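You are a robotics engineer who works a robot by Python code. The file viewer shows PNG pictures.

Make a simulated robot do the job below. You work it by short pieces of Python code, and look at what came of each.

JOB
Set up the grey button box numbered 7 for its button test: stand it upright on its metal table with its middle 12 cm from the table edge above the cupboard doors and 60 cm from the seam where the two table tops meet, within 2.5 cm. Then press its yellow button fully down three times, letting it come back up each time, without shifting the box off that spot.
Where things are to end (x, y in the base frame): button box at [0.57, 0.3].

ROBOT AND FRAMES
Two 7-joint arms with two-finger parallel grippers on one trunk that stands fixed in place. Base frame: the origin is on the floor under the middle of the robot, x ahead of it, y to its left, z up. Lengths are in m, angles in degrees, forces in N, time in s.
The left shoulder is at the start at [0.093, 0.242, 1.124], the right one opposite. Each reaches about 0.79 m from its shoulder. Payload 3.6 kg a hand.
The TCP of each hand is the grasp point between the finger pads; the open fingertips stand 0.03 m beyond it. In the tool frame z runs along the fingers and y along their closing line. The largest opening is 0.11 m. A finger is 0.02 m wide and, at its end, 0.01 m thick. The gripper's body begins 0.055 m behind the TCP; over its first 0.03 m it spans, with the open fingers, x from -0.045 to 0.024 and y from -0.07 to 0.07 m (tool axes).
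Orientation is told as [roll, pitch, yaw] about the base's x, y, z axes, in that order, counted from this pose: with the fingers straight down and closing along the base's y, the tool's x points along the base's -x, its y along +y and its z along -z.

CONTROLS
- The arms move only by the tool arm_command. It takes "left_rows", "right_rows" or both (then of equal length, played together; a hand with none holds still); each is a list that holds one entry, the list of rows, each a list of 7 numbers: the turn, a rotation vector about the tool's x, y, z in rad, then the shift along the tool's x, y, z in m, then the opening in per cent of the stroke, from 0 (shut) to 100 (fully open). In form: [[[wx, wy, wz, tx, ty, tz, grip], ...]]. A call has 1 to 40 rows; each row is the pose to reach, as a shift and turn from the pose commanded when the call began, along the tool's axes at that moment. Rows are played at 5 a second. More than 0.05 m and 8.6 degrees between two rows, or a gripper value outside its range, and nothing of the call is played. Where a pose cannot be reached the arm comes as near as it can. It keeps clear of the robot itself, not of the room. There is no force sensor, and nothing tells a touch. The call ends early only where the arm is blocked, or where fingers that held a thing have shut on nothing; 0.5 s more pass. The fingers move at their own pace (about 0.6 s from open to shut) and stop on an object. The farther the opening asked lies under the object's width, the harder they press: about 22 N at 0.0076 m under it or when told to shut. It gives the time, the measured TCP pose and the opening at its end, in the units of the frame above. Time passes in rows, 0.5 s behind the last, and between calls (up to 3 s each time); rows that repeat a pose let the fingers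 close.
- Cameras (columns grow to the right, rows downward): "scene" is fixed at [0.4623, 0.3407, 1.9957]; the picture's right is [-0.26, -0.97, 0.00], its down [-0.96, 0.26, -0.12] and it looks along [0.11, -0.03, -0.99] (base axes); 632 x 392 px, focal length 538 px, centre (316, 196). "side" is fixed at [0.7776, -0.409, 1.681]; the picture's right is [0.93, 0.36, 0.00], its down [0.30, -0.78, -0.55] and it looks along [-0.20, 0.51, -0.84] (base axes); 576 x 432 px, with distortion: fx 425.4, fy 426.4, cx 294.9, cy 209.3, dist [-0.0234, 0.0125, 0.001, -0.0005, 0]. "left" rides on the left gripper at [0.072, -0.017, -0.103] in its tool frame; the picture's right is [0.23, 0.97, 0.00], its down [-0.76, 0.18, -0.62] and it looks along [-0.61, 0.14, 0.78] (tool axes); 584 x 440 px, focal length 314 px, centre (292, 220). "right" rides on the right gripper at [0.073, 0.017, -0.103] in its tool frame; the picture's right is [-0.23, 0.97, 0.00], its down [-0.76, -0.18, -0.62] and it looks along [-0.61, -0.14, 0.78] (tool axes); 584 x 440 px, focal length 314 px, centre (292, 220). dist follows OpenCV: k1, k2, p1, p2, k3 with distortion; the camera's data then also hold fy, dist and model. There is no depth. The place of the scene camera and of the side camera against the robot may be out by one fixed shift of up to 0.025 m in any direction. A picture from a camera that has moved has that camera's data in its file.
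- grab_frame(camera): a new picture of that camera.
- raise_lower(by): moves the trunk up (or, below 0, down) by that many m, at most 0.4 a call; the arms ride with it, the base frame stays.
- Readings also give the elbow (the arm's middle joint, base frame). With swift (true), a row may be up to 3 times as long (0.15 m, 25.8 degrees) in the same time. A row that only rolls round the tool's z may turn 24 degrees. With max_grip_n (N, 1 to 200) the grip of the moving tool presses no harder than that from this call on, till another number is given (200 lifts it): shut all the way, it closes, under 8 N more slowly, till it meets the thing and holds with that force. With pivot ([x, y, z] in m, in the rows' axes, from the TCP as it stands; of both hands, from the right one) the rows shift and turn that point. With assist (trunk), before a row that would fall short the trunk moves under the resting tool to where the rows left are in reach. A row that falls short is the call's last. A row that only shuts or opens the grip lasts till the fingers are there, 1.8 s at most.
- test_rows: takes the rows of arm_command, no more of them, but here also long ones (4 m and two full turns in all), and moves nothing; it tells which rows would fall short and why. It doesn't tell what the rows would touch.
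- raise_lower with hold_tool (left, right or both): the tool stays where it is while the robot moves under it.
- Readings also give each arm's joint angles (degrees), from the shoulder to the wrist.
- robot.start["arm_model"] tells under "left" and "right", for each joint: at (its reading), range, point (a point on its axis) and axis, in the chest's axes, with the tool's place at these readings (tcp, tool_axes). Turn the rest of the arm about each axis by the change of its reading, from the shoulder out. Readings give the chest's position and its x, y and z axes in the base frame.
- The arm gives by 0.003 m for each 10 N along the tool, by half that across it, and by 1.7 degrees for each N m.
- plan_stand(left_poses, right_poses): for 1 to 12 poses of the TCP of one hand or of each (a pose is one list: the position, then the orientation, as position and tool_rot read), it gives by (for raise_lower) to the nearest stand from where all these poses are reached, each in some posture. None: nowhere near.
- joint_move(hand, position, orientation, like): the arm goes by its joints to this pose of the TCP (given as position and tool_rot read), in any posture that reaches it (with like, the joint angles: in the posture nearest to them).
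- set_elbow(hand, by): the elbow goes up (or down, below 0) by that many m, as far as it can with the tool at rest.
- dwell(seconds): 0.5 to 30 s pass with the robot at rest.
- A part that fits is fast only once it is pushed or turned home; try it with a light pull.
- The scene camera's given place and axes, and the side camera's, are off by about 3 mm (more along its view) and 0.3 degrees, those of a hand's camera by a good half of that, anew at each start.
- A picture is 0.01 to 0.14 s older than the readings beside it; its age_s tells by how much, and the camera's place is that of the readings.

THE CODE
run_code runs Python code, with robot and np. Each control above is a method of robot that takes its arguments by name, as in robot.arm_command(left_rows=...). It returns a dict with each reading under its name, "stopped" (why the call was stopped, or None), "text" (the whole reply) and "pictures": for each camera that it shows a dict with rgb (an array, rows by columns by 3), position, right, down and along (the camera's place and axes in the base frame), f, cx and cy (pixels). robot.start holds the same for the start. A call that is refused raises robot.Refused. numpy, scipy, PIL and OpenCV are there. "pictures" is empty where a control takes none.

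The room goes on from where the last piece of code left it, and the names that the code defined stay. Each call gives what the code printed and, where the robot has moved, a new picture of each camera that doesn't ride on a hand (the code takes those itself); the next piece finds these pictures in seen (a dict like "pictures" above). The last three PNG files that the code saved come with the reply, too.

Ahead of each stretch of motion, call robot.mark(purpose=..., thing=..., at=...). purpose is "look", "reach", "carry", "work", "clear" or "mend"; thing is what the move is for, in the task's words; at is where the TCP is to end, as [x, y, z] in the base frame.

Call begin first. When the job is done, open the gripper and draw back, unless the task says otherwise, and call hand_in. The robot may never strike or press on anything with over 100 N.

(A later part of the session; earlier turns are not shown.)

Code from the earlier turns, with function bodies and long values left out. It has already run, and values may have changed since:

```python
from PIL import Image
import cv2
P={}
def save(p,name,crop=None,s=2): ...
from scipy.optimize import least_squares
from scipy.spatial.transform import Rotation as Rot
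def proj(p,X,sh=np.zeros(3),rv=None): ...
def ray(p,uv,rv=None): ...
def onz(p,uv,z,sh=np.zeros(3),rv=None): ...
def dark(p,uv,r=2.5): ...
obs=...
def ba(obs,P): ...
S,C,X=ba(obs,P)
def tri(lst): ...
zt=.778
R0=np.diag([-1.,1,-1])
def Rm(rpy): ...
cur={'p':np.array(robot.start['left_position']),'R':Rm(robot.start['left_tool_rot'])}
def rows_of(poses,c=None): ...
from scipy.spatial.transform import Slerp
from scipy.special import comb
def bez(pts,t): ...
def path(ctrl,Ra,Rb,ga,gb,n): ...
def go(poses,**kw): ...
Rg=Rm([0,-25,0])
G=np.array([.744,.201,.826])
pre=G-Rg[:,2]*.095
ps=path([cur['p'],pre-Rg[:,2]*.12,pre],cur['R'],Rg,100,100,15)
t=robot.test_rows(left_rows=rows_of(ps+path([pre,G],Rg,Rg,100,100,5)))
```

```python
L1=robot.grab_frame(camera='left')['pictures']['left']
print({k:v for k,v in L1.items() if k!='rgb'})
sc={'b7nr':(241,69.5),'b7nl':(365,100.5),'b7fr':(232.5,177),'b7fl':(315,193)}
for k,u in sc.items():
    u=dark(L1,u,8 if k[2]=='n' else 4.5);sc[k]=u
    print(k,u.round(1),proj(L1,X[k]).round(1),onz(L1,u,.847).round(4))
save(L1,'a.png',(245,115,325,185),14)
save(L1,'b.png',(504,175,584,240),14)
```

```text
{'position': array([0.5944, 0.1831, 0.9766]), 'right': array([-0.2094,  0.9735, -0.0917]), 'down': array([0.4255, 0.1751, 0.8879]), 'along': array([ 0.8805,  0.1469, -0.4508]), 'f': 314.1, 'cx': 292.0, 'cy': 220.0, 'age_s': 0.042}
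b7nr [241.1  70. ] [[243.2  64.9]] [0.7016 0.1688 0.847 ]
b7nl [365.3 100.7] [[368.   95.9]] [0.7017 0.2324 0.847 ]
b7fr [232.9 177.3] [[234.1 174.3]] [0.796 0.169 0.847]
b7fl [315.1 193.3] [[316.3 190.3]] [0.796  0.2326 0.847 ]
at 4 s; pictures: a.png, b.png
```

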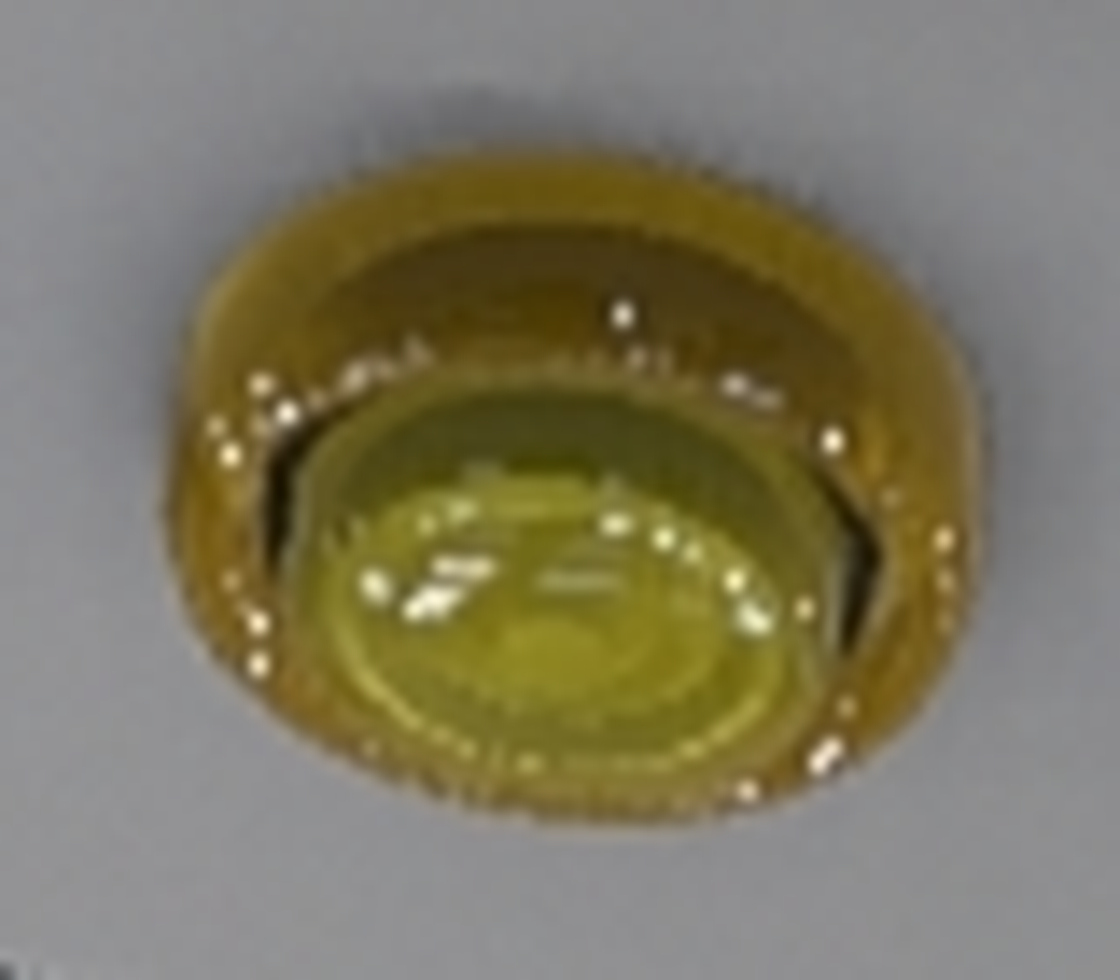

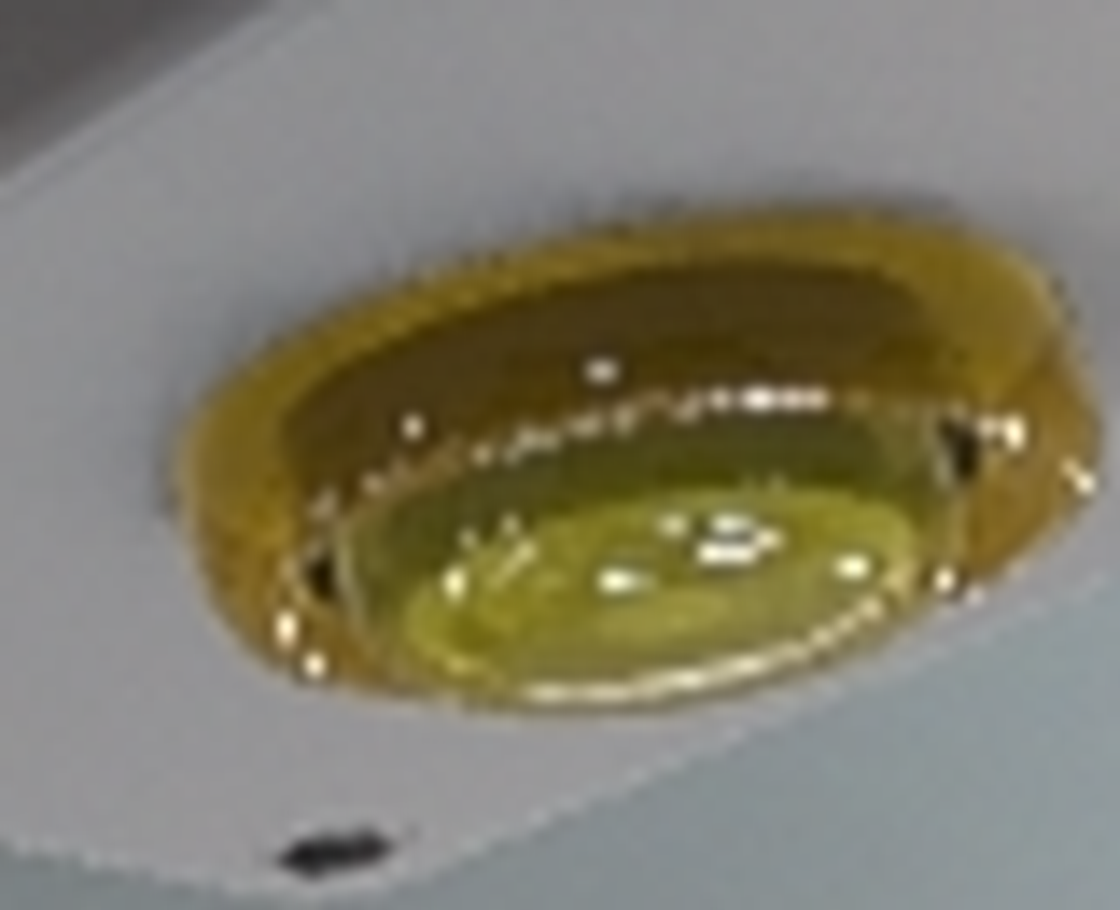

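```python
for k,u in sc.items(): obs[k]['L1']=u
obs['b6nr']['L1']=dark(L1,(574.5,154),7)
P['L1']=L1
def ba2(obs,P):
    keys=list(obs);cams=list(P);isL=lambda c:c=='left' or c[0]=='L'
    def unpack(x):
        S=x[:3];m=x[3:9];C={}
        for i,c in enumerate(cams):
            t=x[9+6*i:12+6*i].copy();r=x[12+6*i:15+6*i].copy()
            if c in('scene','side'): t+=S
            if isL(c): t+=m[:3]@np.array([P[c]['right'],P[c]['down'],P[c]['along']]);r+=m[3:]
            C[c]=(t,r)
        return S,m,C,dict(zip(keys,x[9+6*len(cams):].reshape(-1,3)))
    def f(x):
        S,m,C,X=unpack(x);r=[S/0.02,m[:3]/.0018,m[3:]/np.radians(.17)]
        for i,c in enumerate(cams):
            k=1 if c in('scene','side') else (.15 if isL(c) else .6)
            r+= [x[9+6*i:12+6*i]/(.003*k),x[12+6*i:15+6*i]/(np.radians(.3)*k)]
        for k in keys:
            for c,u in obs[k].items(): r.append((proj(P[c],X[k],*C[c])[0]-u)/.25)
        return np.concatenate(r)
    x0=np.r_[np.zeros(9+6*len(cams)),np.concatenate([X.get(k,np.array([.57,.3,.85])) for k in keys])]
    s=least_squares(f,x0);print('cost',s.cost,len(s.fun)-len(x0));return unpack(s.x)
S,m,C,X=ba2(obs,P)
print(S.round(4),m.round(4))
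for c in C:print(c,C[c][0].round(4),np.degrees(C[c][1]).round(2))
for k in X:print(k,X[k].round(4))
B=np.mean([X[k] for k in sc],0);print(B)
def circ(c,r): a=np.linspace(0,2*np.pi,80);return c+np.c_[r*np.cos(a),r*np.sin(a),0*a]
def overlay(p,c,curves,crop,s,name):
    im=np.array(Image.fromarray(p['rgb']).crop(crop).resize(((crop[2]-crop[0])*s,(crop[3]-crop[1])*s),Image.LANCZOS))
    for cv_,col in curves:
        u=(proj(p,cv_,*c)-crop[:2])*s;cv2.polylines(im,[u.astype(np.int32)],False,col,1,cv2.LINE_AA)
    Image.fromarray(im).save(name)
overlay(L1,C['L1'],[(circ(B,.0182),(255,0,0)),(circ(B+[0,0,.007],.0178),(0,255,0)),(circ(B+[0,0,.008],.0135),(0,255,255)),(circ(B+[0,0,.013],.012),(0,0,255))],(245,115,325,185),14,'a.png')
```

```text
cost 5.997066985005644 40
[-0.0027 -0.0127 -0.0114] [ 0.0011 -0.0003 -0.0026  0.0025 -0.0008  0.0006]
scene [-0.0017 -0.0133 -0.0144] [-0.24 -0.01 -0.02]
side [-0.0037 -0.0125 -0.0086] [-0.17  0.16  0.1 ]
left [-0.0019  0.0007  0.0021] [ 0.16 -0.06  0.04]
right [ 0.0007 -0.0005 -0.0004] [0.05 0.   0.03]
L1 [-0.0028  0.0006  0.0006] [ 0.13 -0.04  0.03]
t1 [0.4995 0.8738 0.7837]
t2 [0.4689 0.4972 0.7823]
t3 [0.4689 0.0977 0.7805]
t4 [ 0.4983 -0.2793  0.7817]
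t5 [ 0.4974 -0.3212  0.7812]
b7nl [0.697  0.2321 0.8504]
b7nr [0.6972 0.1698 0.8502]
b7fl [0.7897 0.2325 0.8504]
b7fr [0.7898 0.1701 0.8504]
b6nl [0.6973 0.4195 0.8518]
b6nr [0.6979 0.3574 0.851 ]
b5nr [0.6989 0.5444 0.8518]
[0.74340104 0.20113016 0.8503379 ]
at 4 s; pictures: a.png
```

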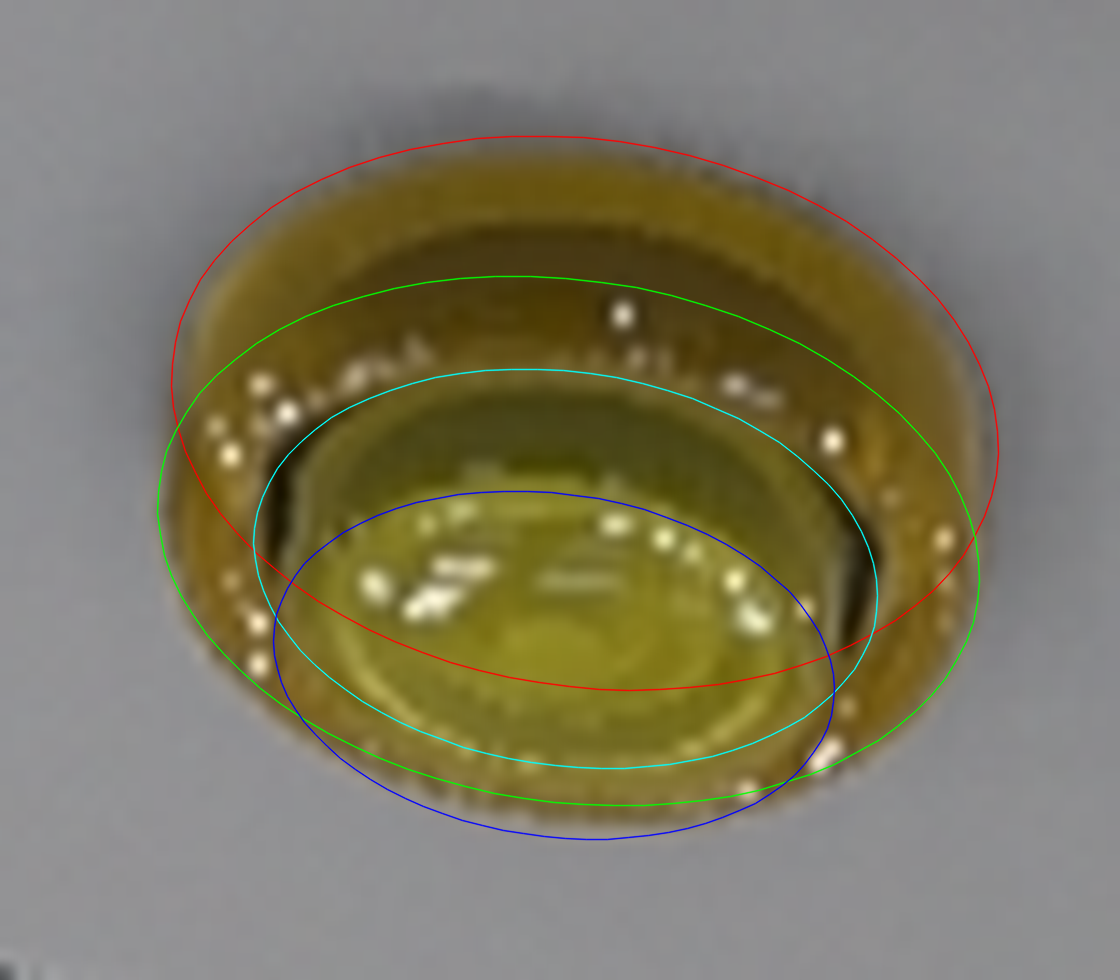

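```python
G=np.array([.7435,.201,.828])
robot.mark(purpose='reach',thing='grey button box numbered 7',at=G.tolist())
r=go(path([cur['p'],G],Rg,Rg,100,100,6)+[(G,Rg,55)])
L2=robot.grab_frame(camera='left')['pictures']['left'];save(L2,'a.png')
```

```text
clock: 6.4
left_position: [0.7429, 0.2031, 0.8296]
left_tool_rot: [0.3, -25.0, 0.0]
left_width: 0.0798
left_joint angles: [90.6, 15.5, -92.7, 40.7, 92.0, -65.7, 49.0]
left_elbow: [0.3973, 0.2967, 1.0617]
left joints allow a turn about the tool's z of: [220.0, -120.0]
trunk travel left (down, up): [-0.241, 0.522]
chest position: [0.0745, 0.0001, 1.128]
chest axes: [[0.9786, 0.0, -0.2057], [0.0, 1.0, -0.0001], [0.2057, 0.0001, 0.9786]]
at 6 s; pictures: scene, side, a.png
```

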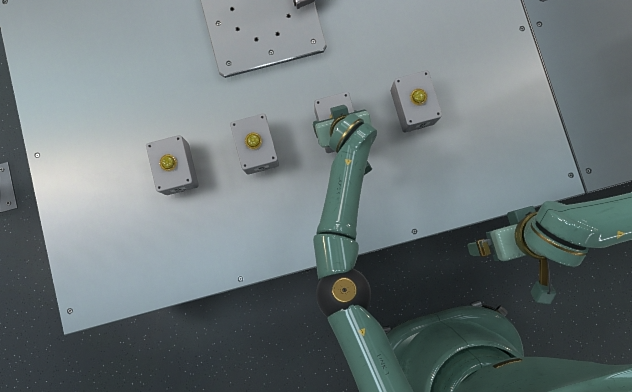

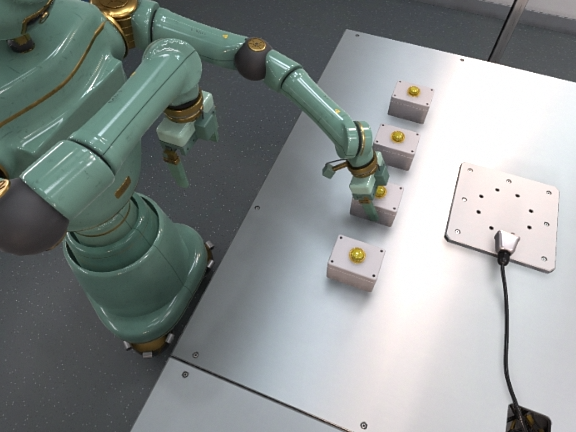

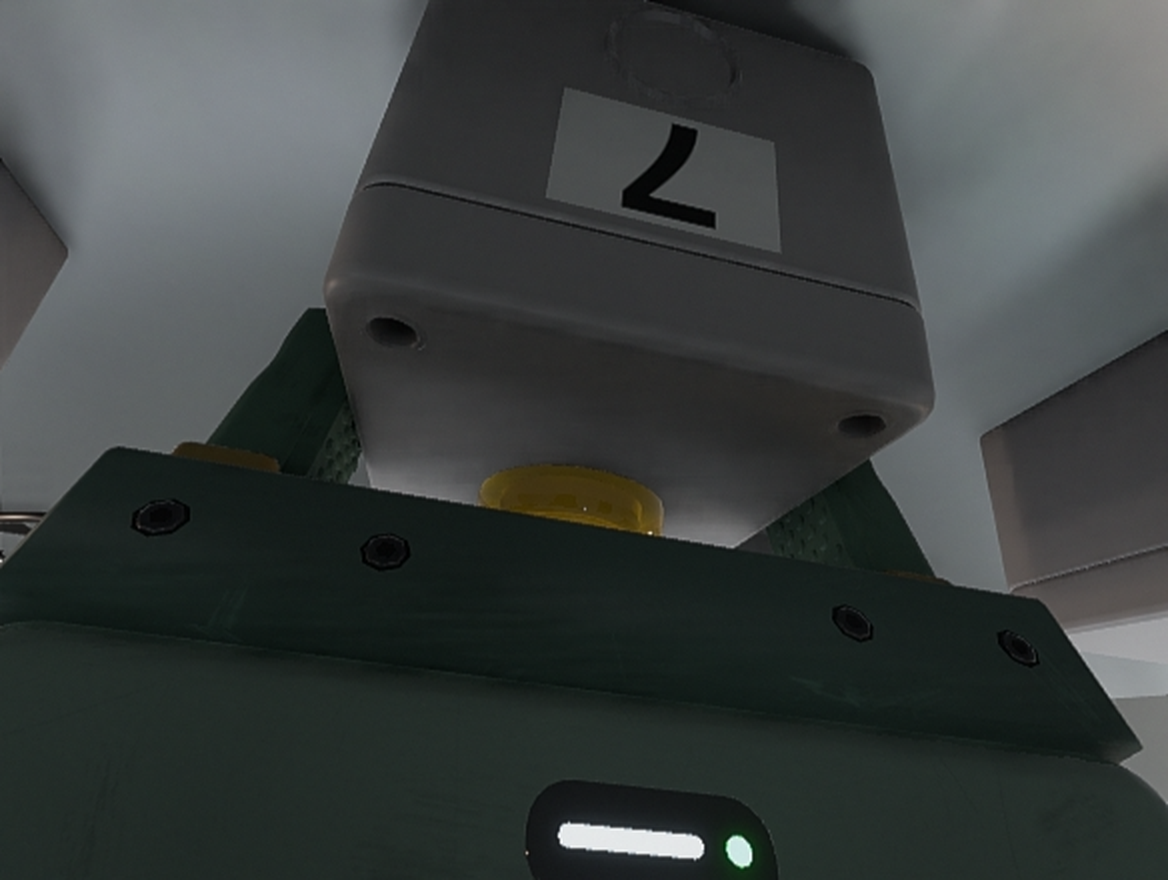

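```python
T=np.array([.570,.299,.828]);up=np.array([0,0,1.])
ps=path([G,G+up*.06+[-.01,0,0],(G+T)/2+up*.05+[-.01,-.01,0],T+up*.06,T],Rg,Rg,55,55,14)
t=robot.test_rows(left_rows=rows_of(ps));print(t['text'])
if 'every row' in t['text']:
    robot.mark(purpose='carry',thing='grey button box numbered 7',at=T.tolist())
    r=go(ps)
    L3=robot.grab_frame(camera='left')['pictures']['left'];save(L3,'a.png')
```

```text
every row is in reach
clock: 9.5
left_position: [0.5693, 0.3, 0.8292]
left_tool_rot: [0.3, -25.0, 0.0]
left_width: 0.0798
left_joint angles: [94.0, 56.6, -102.3, 103.8, 77.3, -68.2, 77.3]
left_elbow: [0.2854, 0.4893, 1.089]
left joints allow a turn about the tool's z of: [250.0, -90.0]
trunk travel left (down, up): [-0.241, 0.522]
chest position: [0.0744, 0.0003, 1.1282]
chest axes: [[0.9787, 0.0, -0.2055], [0.0, 1.0, -0.0002], [0.2055, 0.0002, 0.9787]]
at 10 s; pictures: scene, side, a.png
```

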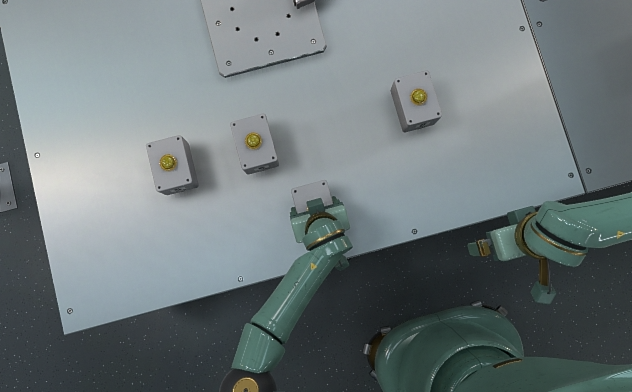

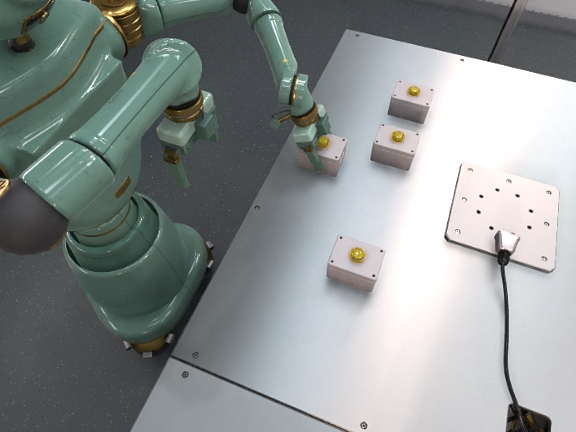

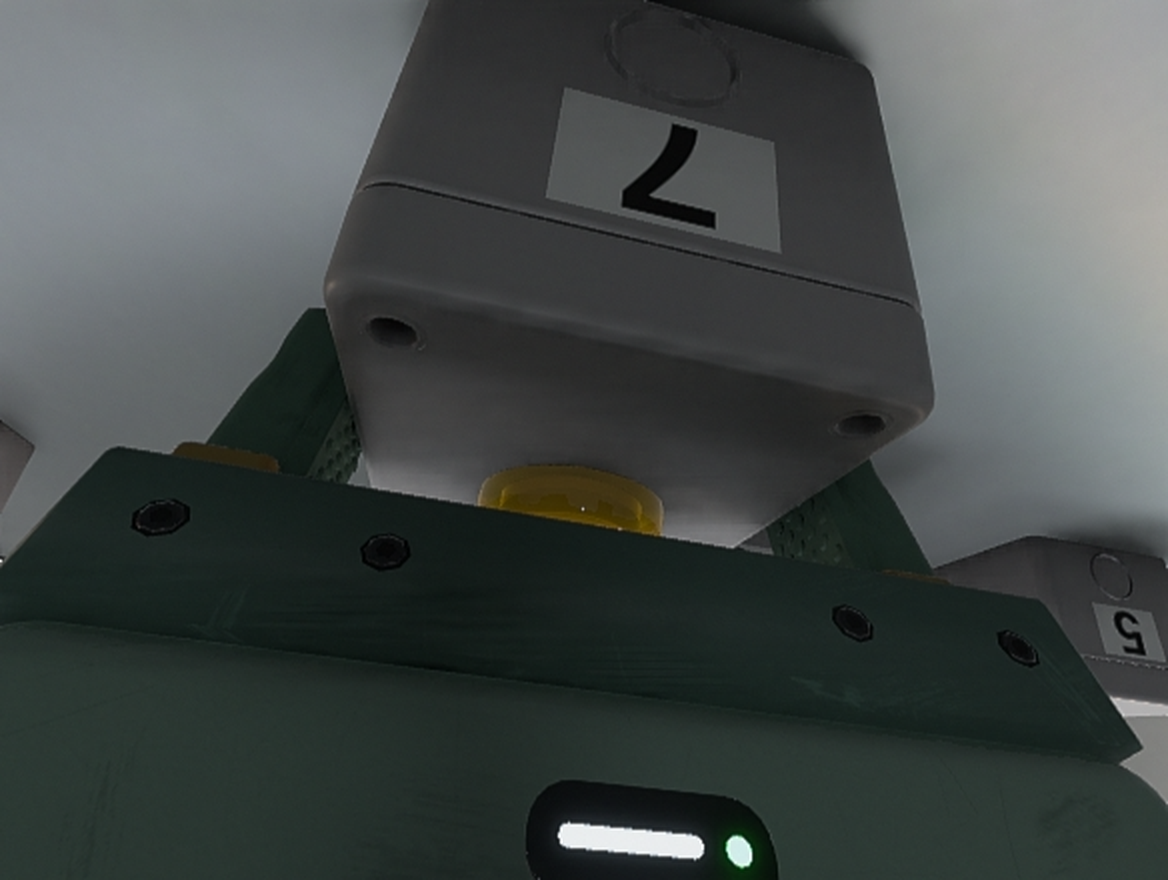

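```python
Rp=Rm([0,-15,0]);H=np.array([.569,.299,.920])
ps=path([T,H],Rg,Rp,95,95,7)
ps[5]=(*ps[5][:2],80);ps[6]=(*ps[6][:2],0)
ps=[(T,Rg,95)]+ps
t=robot.test_rows(left_rows=rows_of(ps+[(H-up*.04,Rp,0)]));print(t['text'])
if 'every row' in t['text']:
    robot.mark(purpose='clear',thing='grey button box numbered 7',at=H.tolist())
    r=go(ps)
    L4=robot.grab_frame(camera='left')['pictures']['left'];save(L4,'a.png')
```

```text
every row is in reach
clock: 11.8
left_position: [0.5667, 0.3006, 0.9225]
left_tool_rot: [0.0, -15.0, 0.1]
left_width: 0.0
left_joint angles: [106.3, 55.3, -99.3, 100.7, 106.0, -87.5, 72.9]
left_elbow: [0.2968, 0.4813, 1.1364]
left joints allow a turn about the tool's z of: [250.0, -100.0]
trunk travel left (down, up): [-0.241, 0.522]
chest position: [0.0745, 0.0, 1.1282]
chest axes: [[0.9787, 0.0, -0.2055], [0.0, 1.0, 0.0], [0.2055, 0.0, 0.9787]]
at 12 s; pictures: scene, side, a.png
```

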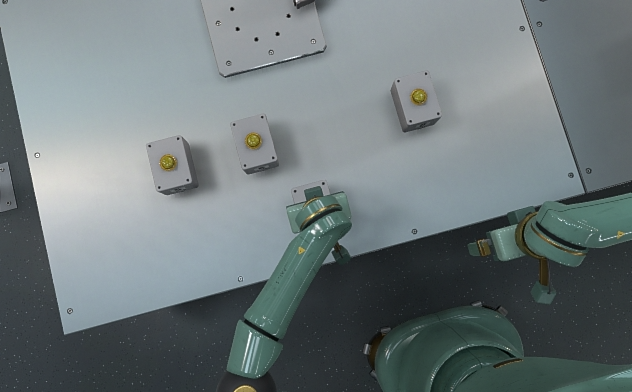

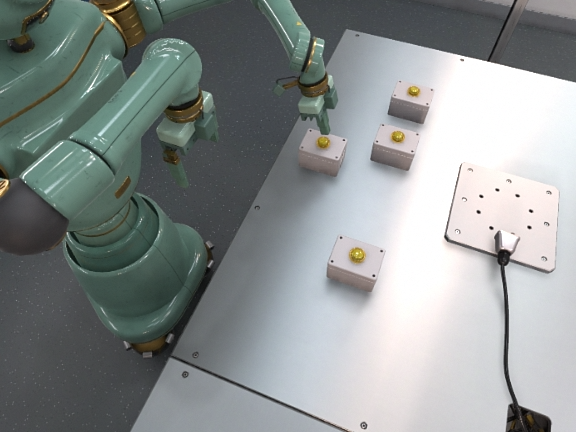

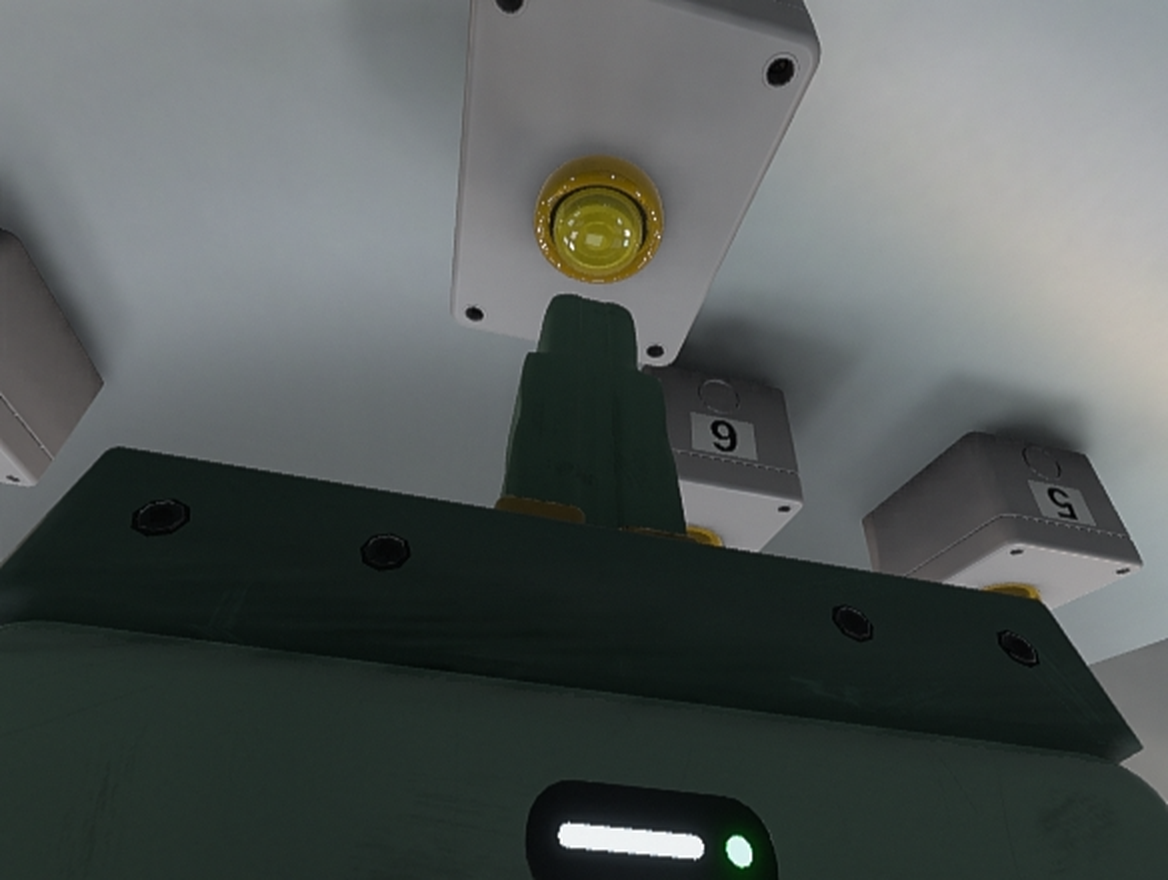

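```python
rr=robot.grab_frame(camera='left');print(rr['text']);L4=rr['pictures']['left']
def CL(p): return (m[:3]@np.array([p['right'],p['down'],p['along']]),m[3:])
print({k:v for k,v in L4.items() if k!='rgb'})
model={k:X[k]-B for k in sc}
def fitbox(lst,x0=(.57,.3,.85,0),fixz=None):
    def f(x):
        R=Rot.from_euler('z',x[3]);c=x[:3].copy()
        if fixz: c[2]=fixz
        return np.concatenate([proj(p,c+R.apply(model[k]),*cc)[0]-u for p,cc,k,u in lst])
    s=least_squares(f,x0);return s.x.round(4),s.fun.round(2)
lst=[(L4,CL(L4),'b7nl',dark(L4,(390,35.5),9)),(L4,CL(L4),'b7fr',dark(L4,(237,157),6)),(L4,CL(L4),'b7fl',dark(L4,(327.5,175.5),6))]
print(fitbox(lst))
sd=seen['side'];l2=[(sd,C['side'],k,dark(sd,proj(sd,np.array([.57,.3,.8503])+model[k],*C['side'])[0])) for k in model]
print(fitbox(l2,fixz=.8503))
B2=fitbox(lst)[0][:3]
tp=np.array(r['left_position']);Rt=Rm(r['left_tool_rot'])
sq=np.array([[.01,.01,.03],[.01,-.01,.03],[-.01,-.01,.03],[-.01,.01,.03],[.01,.01,.03]])@Rt.T+tp
cv_=[(circ(B2,.0178),(255,0,0)),(circ(B2+[0,0,.008],.0135),(0,255,255)),(circ(B2+[0,0,.0125],.0115),(0,0,255)),(sq,(255,255,0))]
overlay(L4,CL(L4),cv_,(245,65,355,195),9,'a.png')
overlay(sd,C['side'],cv_,(290,100,360,180),12,'b.png')
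```

```text
taken
{'position': array([0.471 , 0.2817, 1.004 ]), 'right': array([-0.2204,  0.9736, -0.0599]), 'down': array([0.5746, 0.1793, 0.7986]), 'along': array([ 0.7883,  0.1416, -0.5989]), 'f': 314.1, 'cx': 292.0, 'cy': 220.0, 'age_s': 0.048}
(array([0.57  , 0.3002, 0.8502, 0.001 ]), array([-0.01,  0.03, -0.07, -0.01,  0.08, -0.03]))
(array([ 0.5703,  0.3002,  0.8209, -0.0024]), array([ 0.06, -0.31, -0.11,  0.4 , -0.02, -0.17,  0.07,  0.11]))
at 12 s; pictures: a.png, b.png
```

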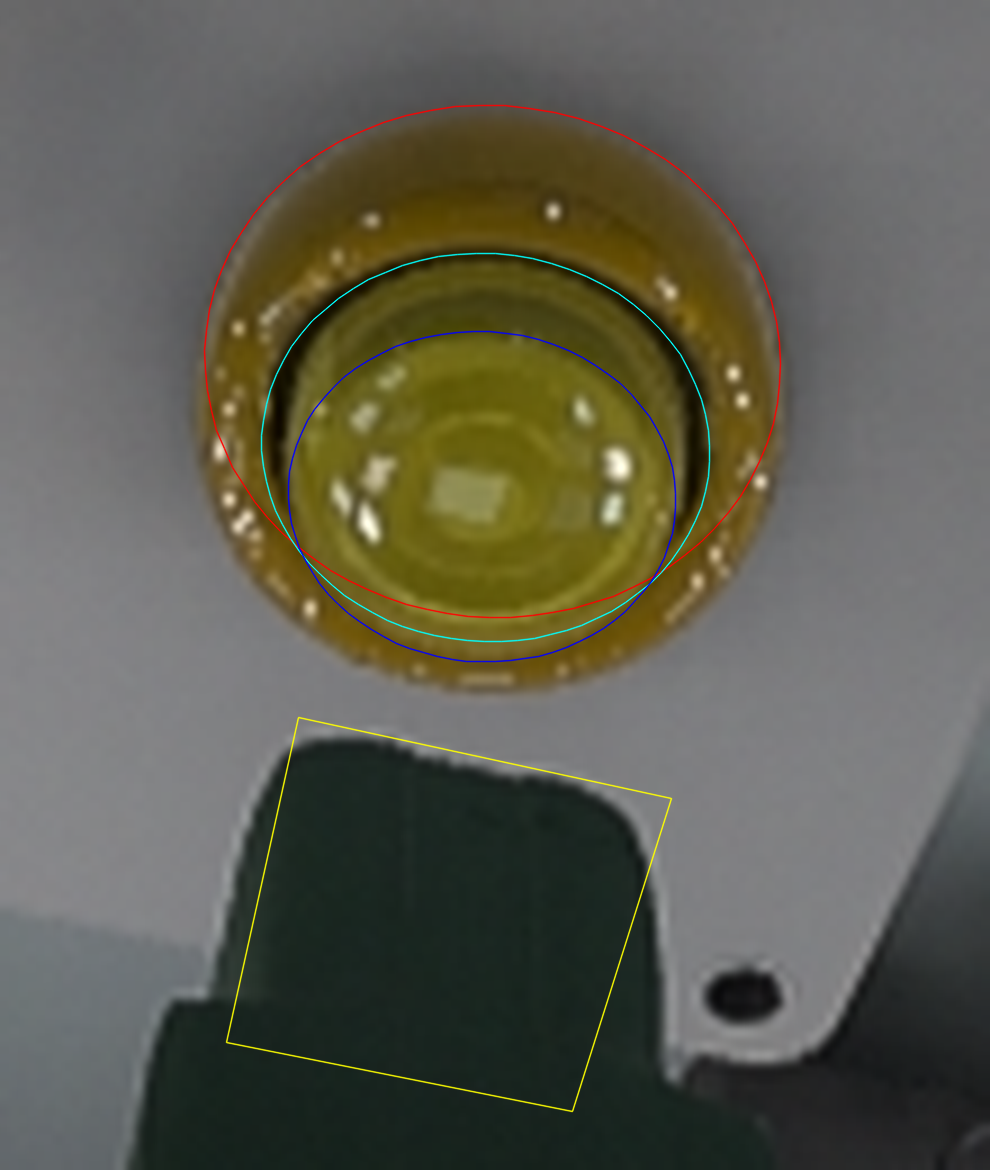

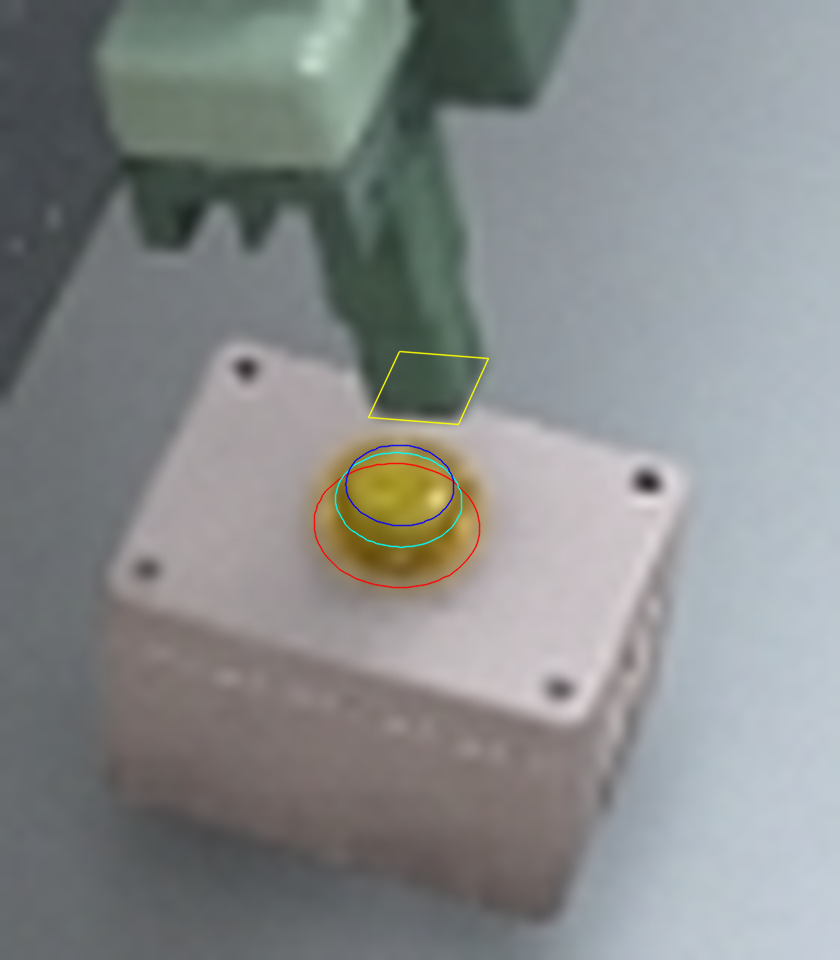

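```python
off=tp-H
K=np.array([.568,.3002,.895])-off   # commanded pose at first touch
def at(d): return (K+[max(d-.004,0)*.12,0,-d],Rp,0)
def check(name):
    p=robot.grab_frame(camera='left')['pictures']['left']
    ls=[(p,CL(p),k,dark(p,proj(p,B2+model[k],*CL(p))[0],9)) for k in('b7fr','b7fl')]
    print([(k,u.round(1),proj(p,B2+model[k],*CL(p))[0].round(1)) for _,_,k,u in ls]); print(p['position'])
    save(p,name,(215,60,395,230),6);return p
robot.mark(purpose='work',thing='yellow button of box 7',at=(at(.011)[0]+off).tolist())
r=go([at(d) for d in(-.021,-.011,-.003,.002,.006,.009,.011)])
print('cmd',cur['p']+off)
L5=check('a.png')
```

```text
clock: 13.4
left_position: [0.5693, 0.2993, 0.8916]
left_tool_rot: [-0.1, -15.4, 0.1]
left_width: 0.0
left_joint angles: [103.4, 54.5, -101.5, 99.4, 101.2, -82.0, 71.6]
left_elbow: [0.2985, 0.4772, 1.1248]
left joints allow a turn about the tool's z of: [240.0, -100.0]
trunk travel left (down, up): [-0.241, 0.522]
chest position: [0.0732, -0.0006, 1.1281]
chest axes: [[0.9791, 0.0003, -0.2036], [-0.0002, 1.0, 0.0004], [0.2036, -0.0003, 0.9791]]
cmd [0.56884 0.3002  0.884  ]
[('b7fr', array([228.7, 190.7]), array([230.4, 189.7])), ('b7fl', array([331.5, 203.9]), array([330.3, 209. ]))]
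[0.472  0.2807 0.9722]
at 13 s; pictures: scene, side, a.png
```

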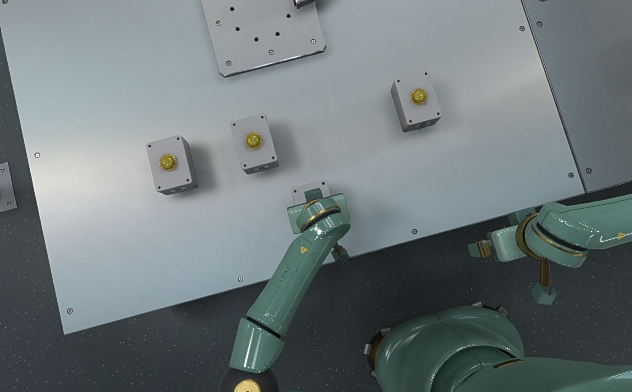

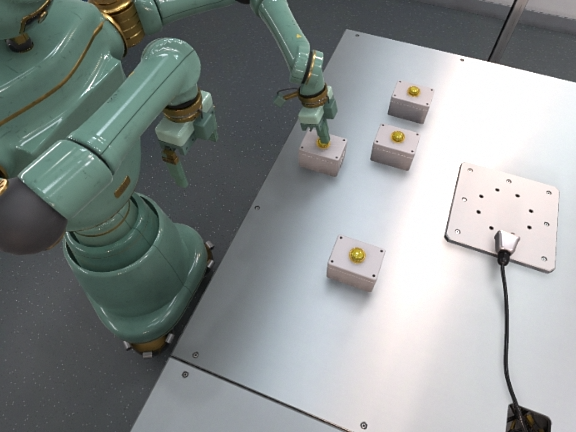

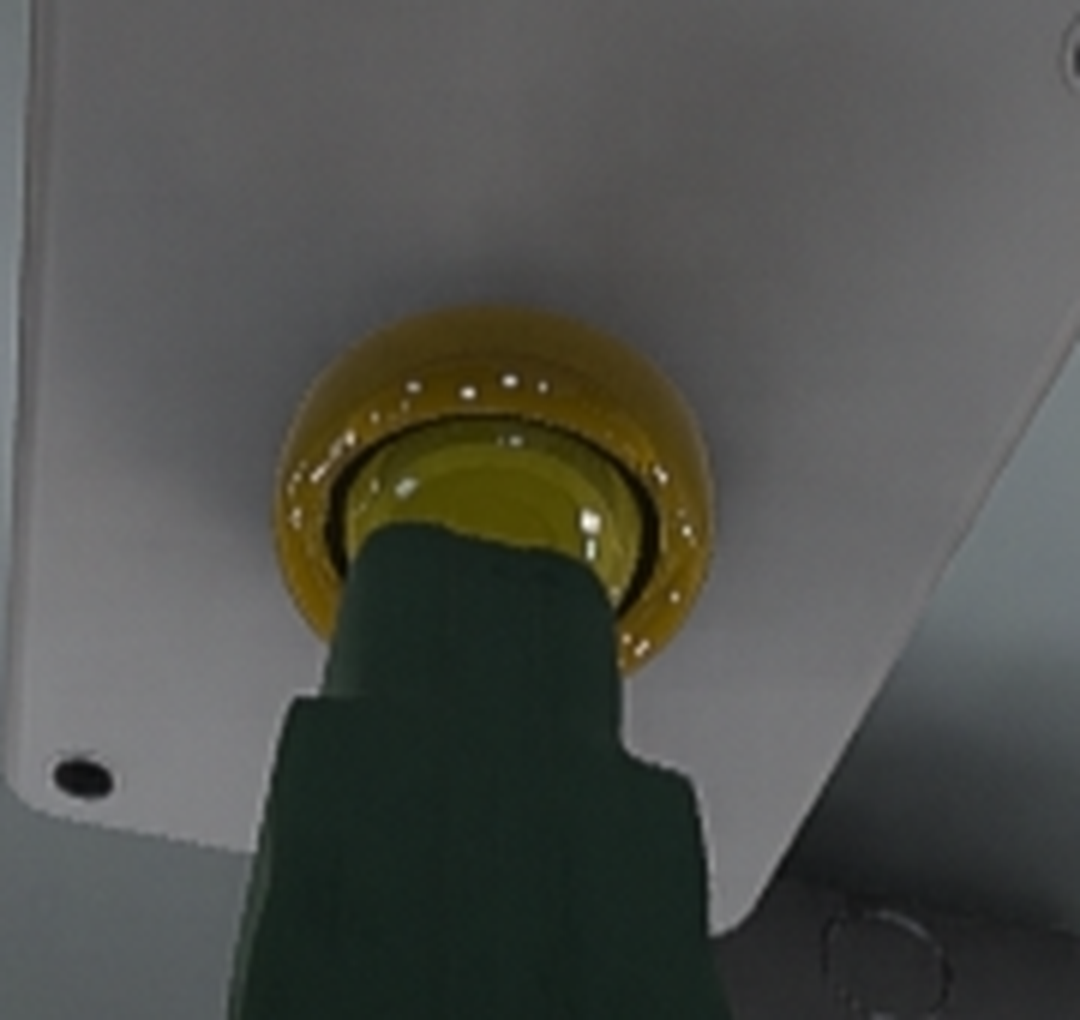

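```python
L5=robot.grab_frame(camera='left')['pictures']['left']
ls=[(L5,CL(L5),k,dark(L5,proj(L5,B2+model[k],*CL(L5))[0],rad)) for k,rad in(('b7fr',8),('b7nl',12))]
fb=fitbox(ls);print(fb,L5['position'])
B3=fb[0][:3]
def rect(p,Bc,z,name=None,h=.022,n=660):
    xs=np.linspace(h,-h,n);ys=np.linspace(h,-h,n);XX,YY=np.meshgrid(xs,ys,indexing='ij')
    u=proj(p,np.c_[XX.ravel(),YY.ravel(),np.full(n*n,z)]+Bc,*CL(p))-.5
    im=cv2.remap(p['rgb'],u[:,0].reshape(n,n).astype('f'),u[:,1].reshape(n,n).astype('f'),cv2.INTER_CUBIC)
    im=np.clip(im*1.7,0,255).astype('uint8')
    for i in range(-20,21,2): cv2.line(im,(n//2-(12 if i%10==0 else 5),int(n/2-i*15)),(n//2,int(n/2-i*15)),(255,0,0))
    return im
Image.fromarray(np.hstack([rect(L4,B2,.008),rect(L5,B3,.008)])).save('a.png')
for p,b in((L4,B2),(L5,B3)):
    d=p['position']+CL(p)[0]-(b+[-.009,0,.008]);print(d,d[0]/d[2])
save(seen['side'],'b.png',(290,100,360,180),12)
```

```text
(array([0.5701, 0.2993, 0.8506, 0.0021]), array([-0.,  0.,  0., -0.])) [0.472  0.2807 0.9722]
[-0.09245357 -0.01787331  0.14707172] -0.628629159778333
[-0.09156326 -0.01797511  0.11485366] -0.7972166950494819
at 13 s; pictures: a.png, b.png
```

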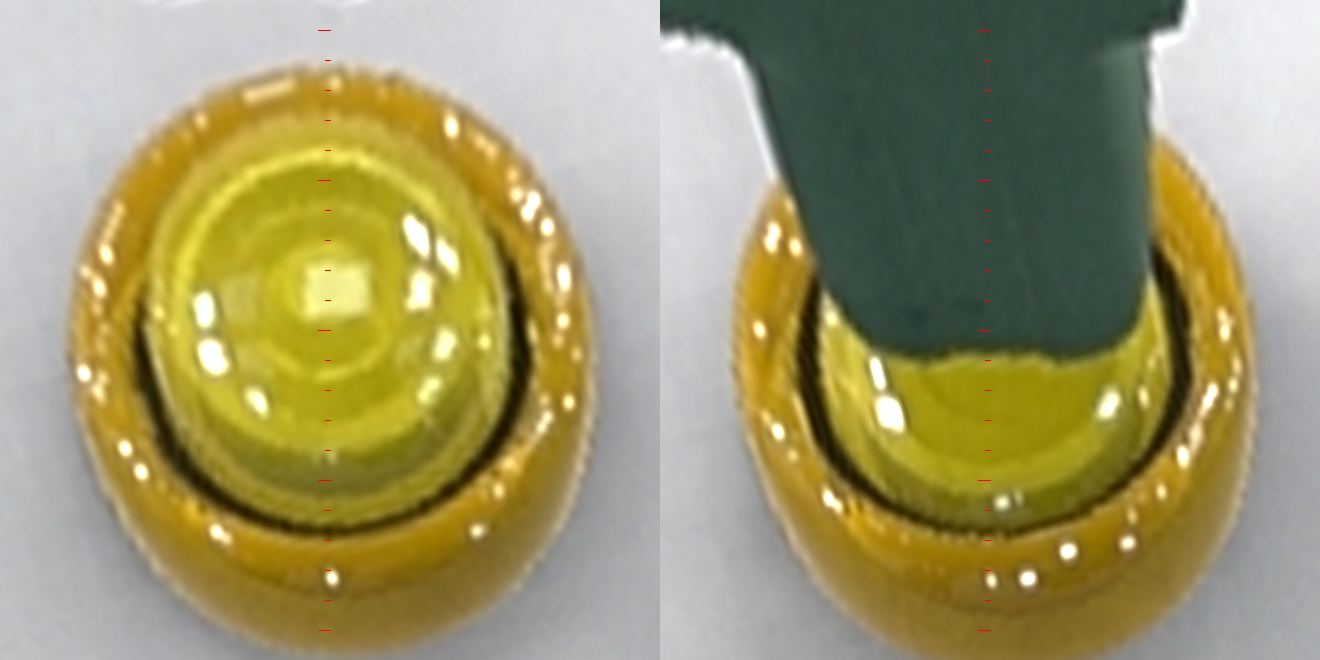

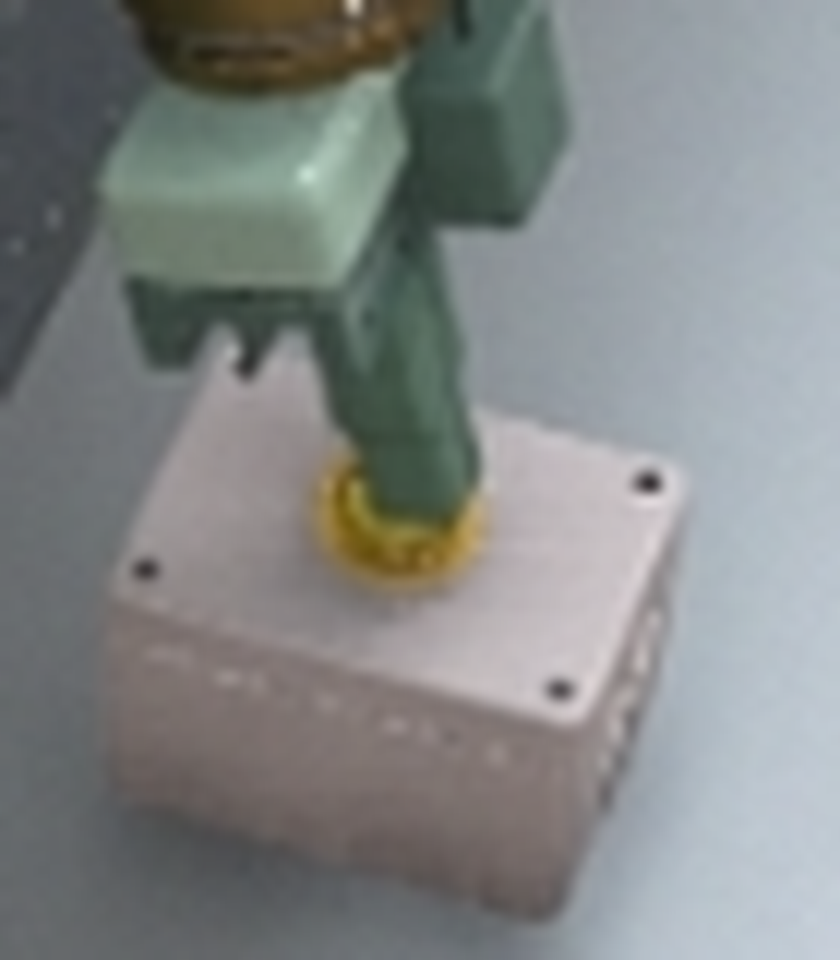

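```python
r=go([at(.0135)])
L6=robot.grab_frame(camera='left')['pictures']['left']
def fb2(p):
    ls=[(p,CL(p),k,dark(p,proj(p,B2+model[k],*CL(p))[0],rad)) for k,rad in(('b7fr',8),('b7nl',12))]
    f=fitbox(ls)[0];print('box',f,'cam-box',(p['position']-f[:3]).round(4),[l[3].round(2) for l in ls]);return f[:3]
Image.fromarray(np.hstack([rect(L5,fb2(L5),.008),rect(L6,fb2(L6),.008)])).save('a.png')
```

```text
clock: 13.9
left_position: [0.5693, 0.2993, 0.8915]
left_tool_rot: [0.0, -15.7, 0.1]
left_width: 0.0
left_joint angles: [103.3, 54.4, -101.4, 99.3, 101.0, -81.9, 71.6]
left_elbow: [0.2968, 0.479, 1.1236]
left joints allow a turn about the tool's z of: [240.0, -100.0]
trunk travel left (down, up): [-0.241, 0.522]
chest position: [0.0727, -0.0008, 1.1281]
chest axes: [[0.9792, 0.0003, -0.2031], [-0.0002, 1.0, 0.0006], [0.2031, -0.0005, 0.9792]]
box [0.5701 0.2993 0.8506 0.0021] cam-box [-0.0981 -0.0186  0.1216] [array([228.93, 190.03]), array([402.57,  67.76])]
box [0.5693 0.3006 0.8501 0.0023] cam-box [-0.0984 -0.0189  0.1213] [array([228.94, 189.99]), array([402.64,  67.9 ])]
at 14 s; pictures: scene, side, a.png
```

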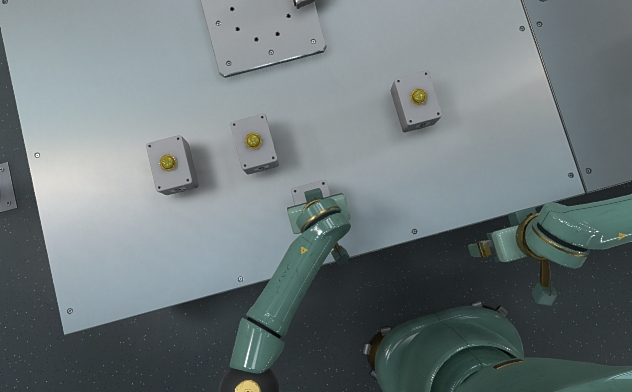

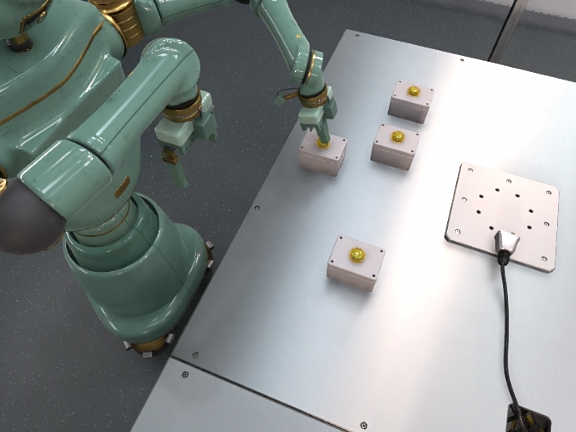

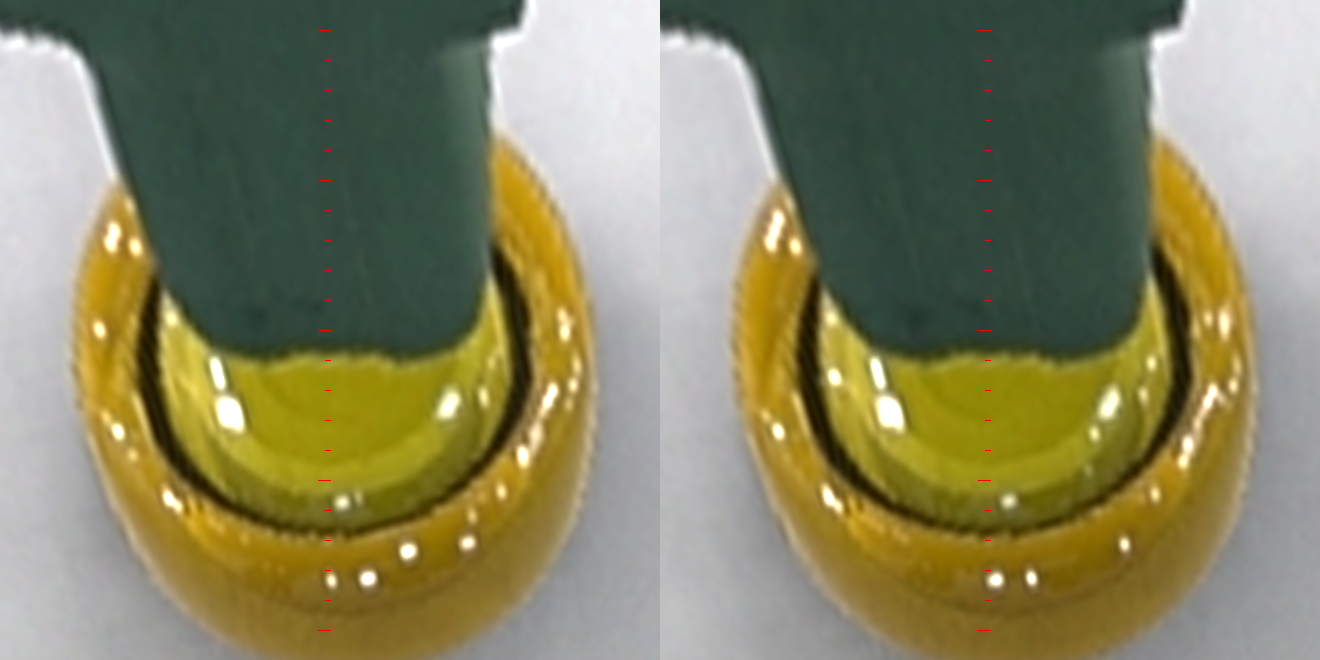

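```python
def lift():
    robot.mark(purpose='work',thing='yellow button of box 7',at=(at(-.010)[0]+off).tolist())
    r=go([at(d) for d in(.005,-.004,-.010)]);return r,robot.grab_frame(camera='left')['pictures']['left']
def press():
    robot.mark(purpose='work',thing='yellow button of box 7',at=(at(.011)[0]+off).tolist())
    r=go([at(d) for d in(-.004,.002,.007,.011)]);return r,robot.grab_frame(camera='left')['pictures']['left']
r,U1=lift()
ims=[rect(U1,fb2(U1),.008)]
if not r['stopped']:
    r,D2=press();ims.append(rect(D2,fb2(D2),.008))
    if not r['stopped']:
        r,U2=lift();ims.append(rect(U2,fb2(U2),.008))
Image.fromarray(np.hstack(ims)).save('a.png')
```

```text
clock: 14.9
left_position: [0.5687, 0.2996, 0.9039]
left_tool_rot: [0.0, -15.2, 0.1]
left_width: 0.0
left_joint angles: [105.0, 54.8, -100.9, 100.0, 103.5, -84.3, 72.2]
left_elbow: [0.2958, 0.481, 1.1298]
left joints allow a turn about the tool's z of: [240.0, -100.0]
trunk travel left (down, up): [-0.241, 0.522]
chest position: [0.0754, 0.0003, 1.1283]
chest axes: [[0.9787, -0.0001, -0.2055], [0.0001, 1.0, -0.0001], [0.2055, 0.0, 0.9787]]
box [0.5709 0.2999 0.8502 0.0011] cam-box [-0.0978 -0.0197  0.1354] [array([233.76, 174.89]), array([399.06,  52.2 ])]
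clock: 15.8
left_position: [0.569, 0.2983, 0.8921]
left_tool_rot: [0.1, -15.4, 0.1]
left_width: 0.0
left_joint angles: [103.0, 54.5, -100.9, 99.4, 101.1, -82.2, 71.6]
left_elbow: [0.2974, 0.4797, 1.1269]
left joints allow a turn about the tool's z of: [240.0, -100.0]
trunk travel left (down, up): [-0.241, 0.522]
chest position: [0.0729, -0.0007, 1.1294]
chest axes: [[0.9791, 0.0003, -0.2035], [-0.0002, 1.0, 0.0004], [0.2035, -0.0003, 0.9791]]
box [0.5705 0.3001 0.8501 0.0013] cam-box [-0.0982 -0.0186  0.1217] [array([229.  , 189.82]), array([402.55,  67.37])]
clock: 16.7
left_position: [0.5693, 0.3003, 0.9048]
left_tool_rot: [0.1, -15.0, 0.0]
left_width: 0.0
left_joint angles: [104.7, 54.8, -100.5, 99.9, 103.4, -84.5, 72.1]
left_elbow: [0.2957, 0.4824, 1.1261]
left joints allow a turn about the tool's z of: [240.0, -100.0]
trunk travel left (down, up): [-0.241, 0.522]
chest position: [0.075, -0.0005, 1.1289]
chest axes: [[0.9787, -0.0001, -0.2055], [0.0, 1.0, -0.0001], [0.2055, 0.0001, 0.9787]]
box [0.5696 0.2997 0.8493 0.001 ] cam-box [-0.0974 -0.0184  0.1352] [array([231.83, 174.69]), array([396.88,  51.4 ])]
at 17 s; pictures: scene, side, a.png
```

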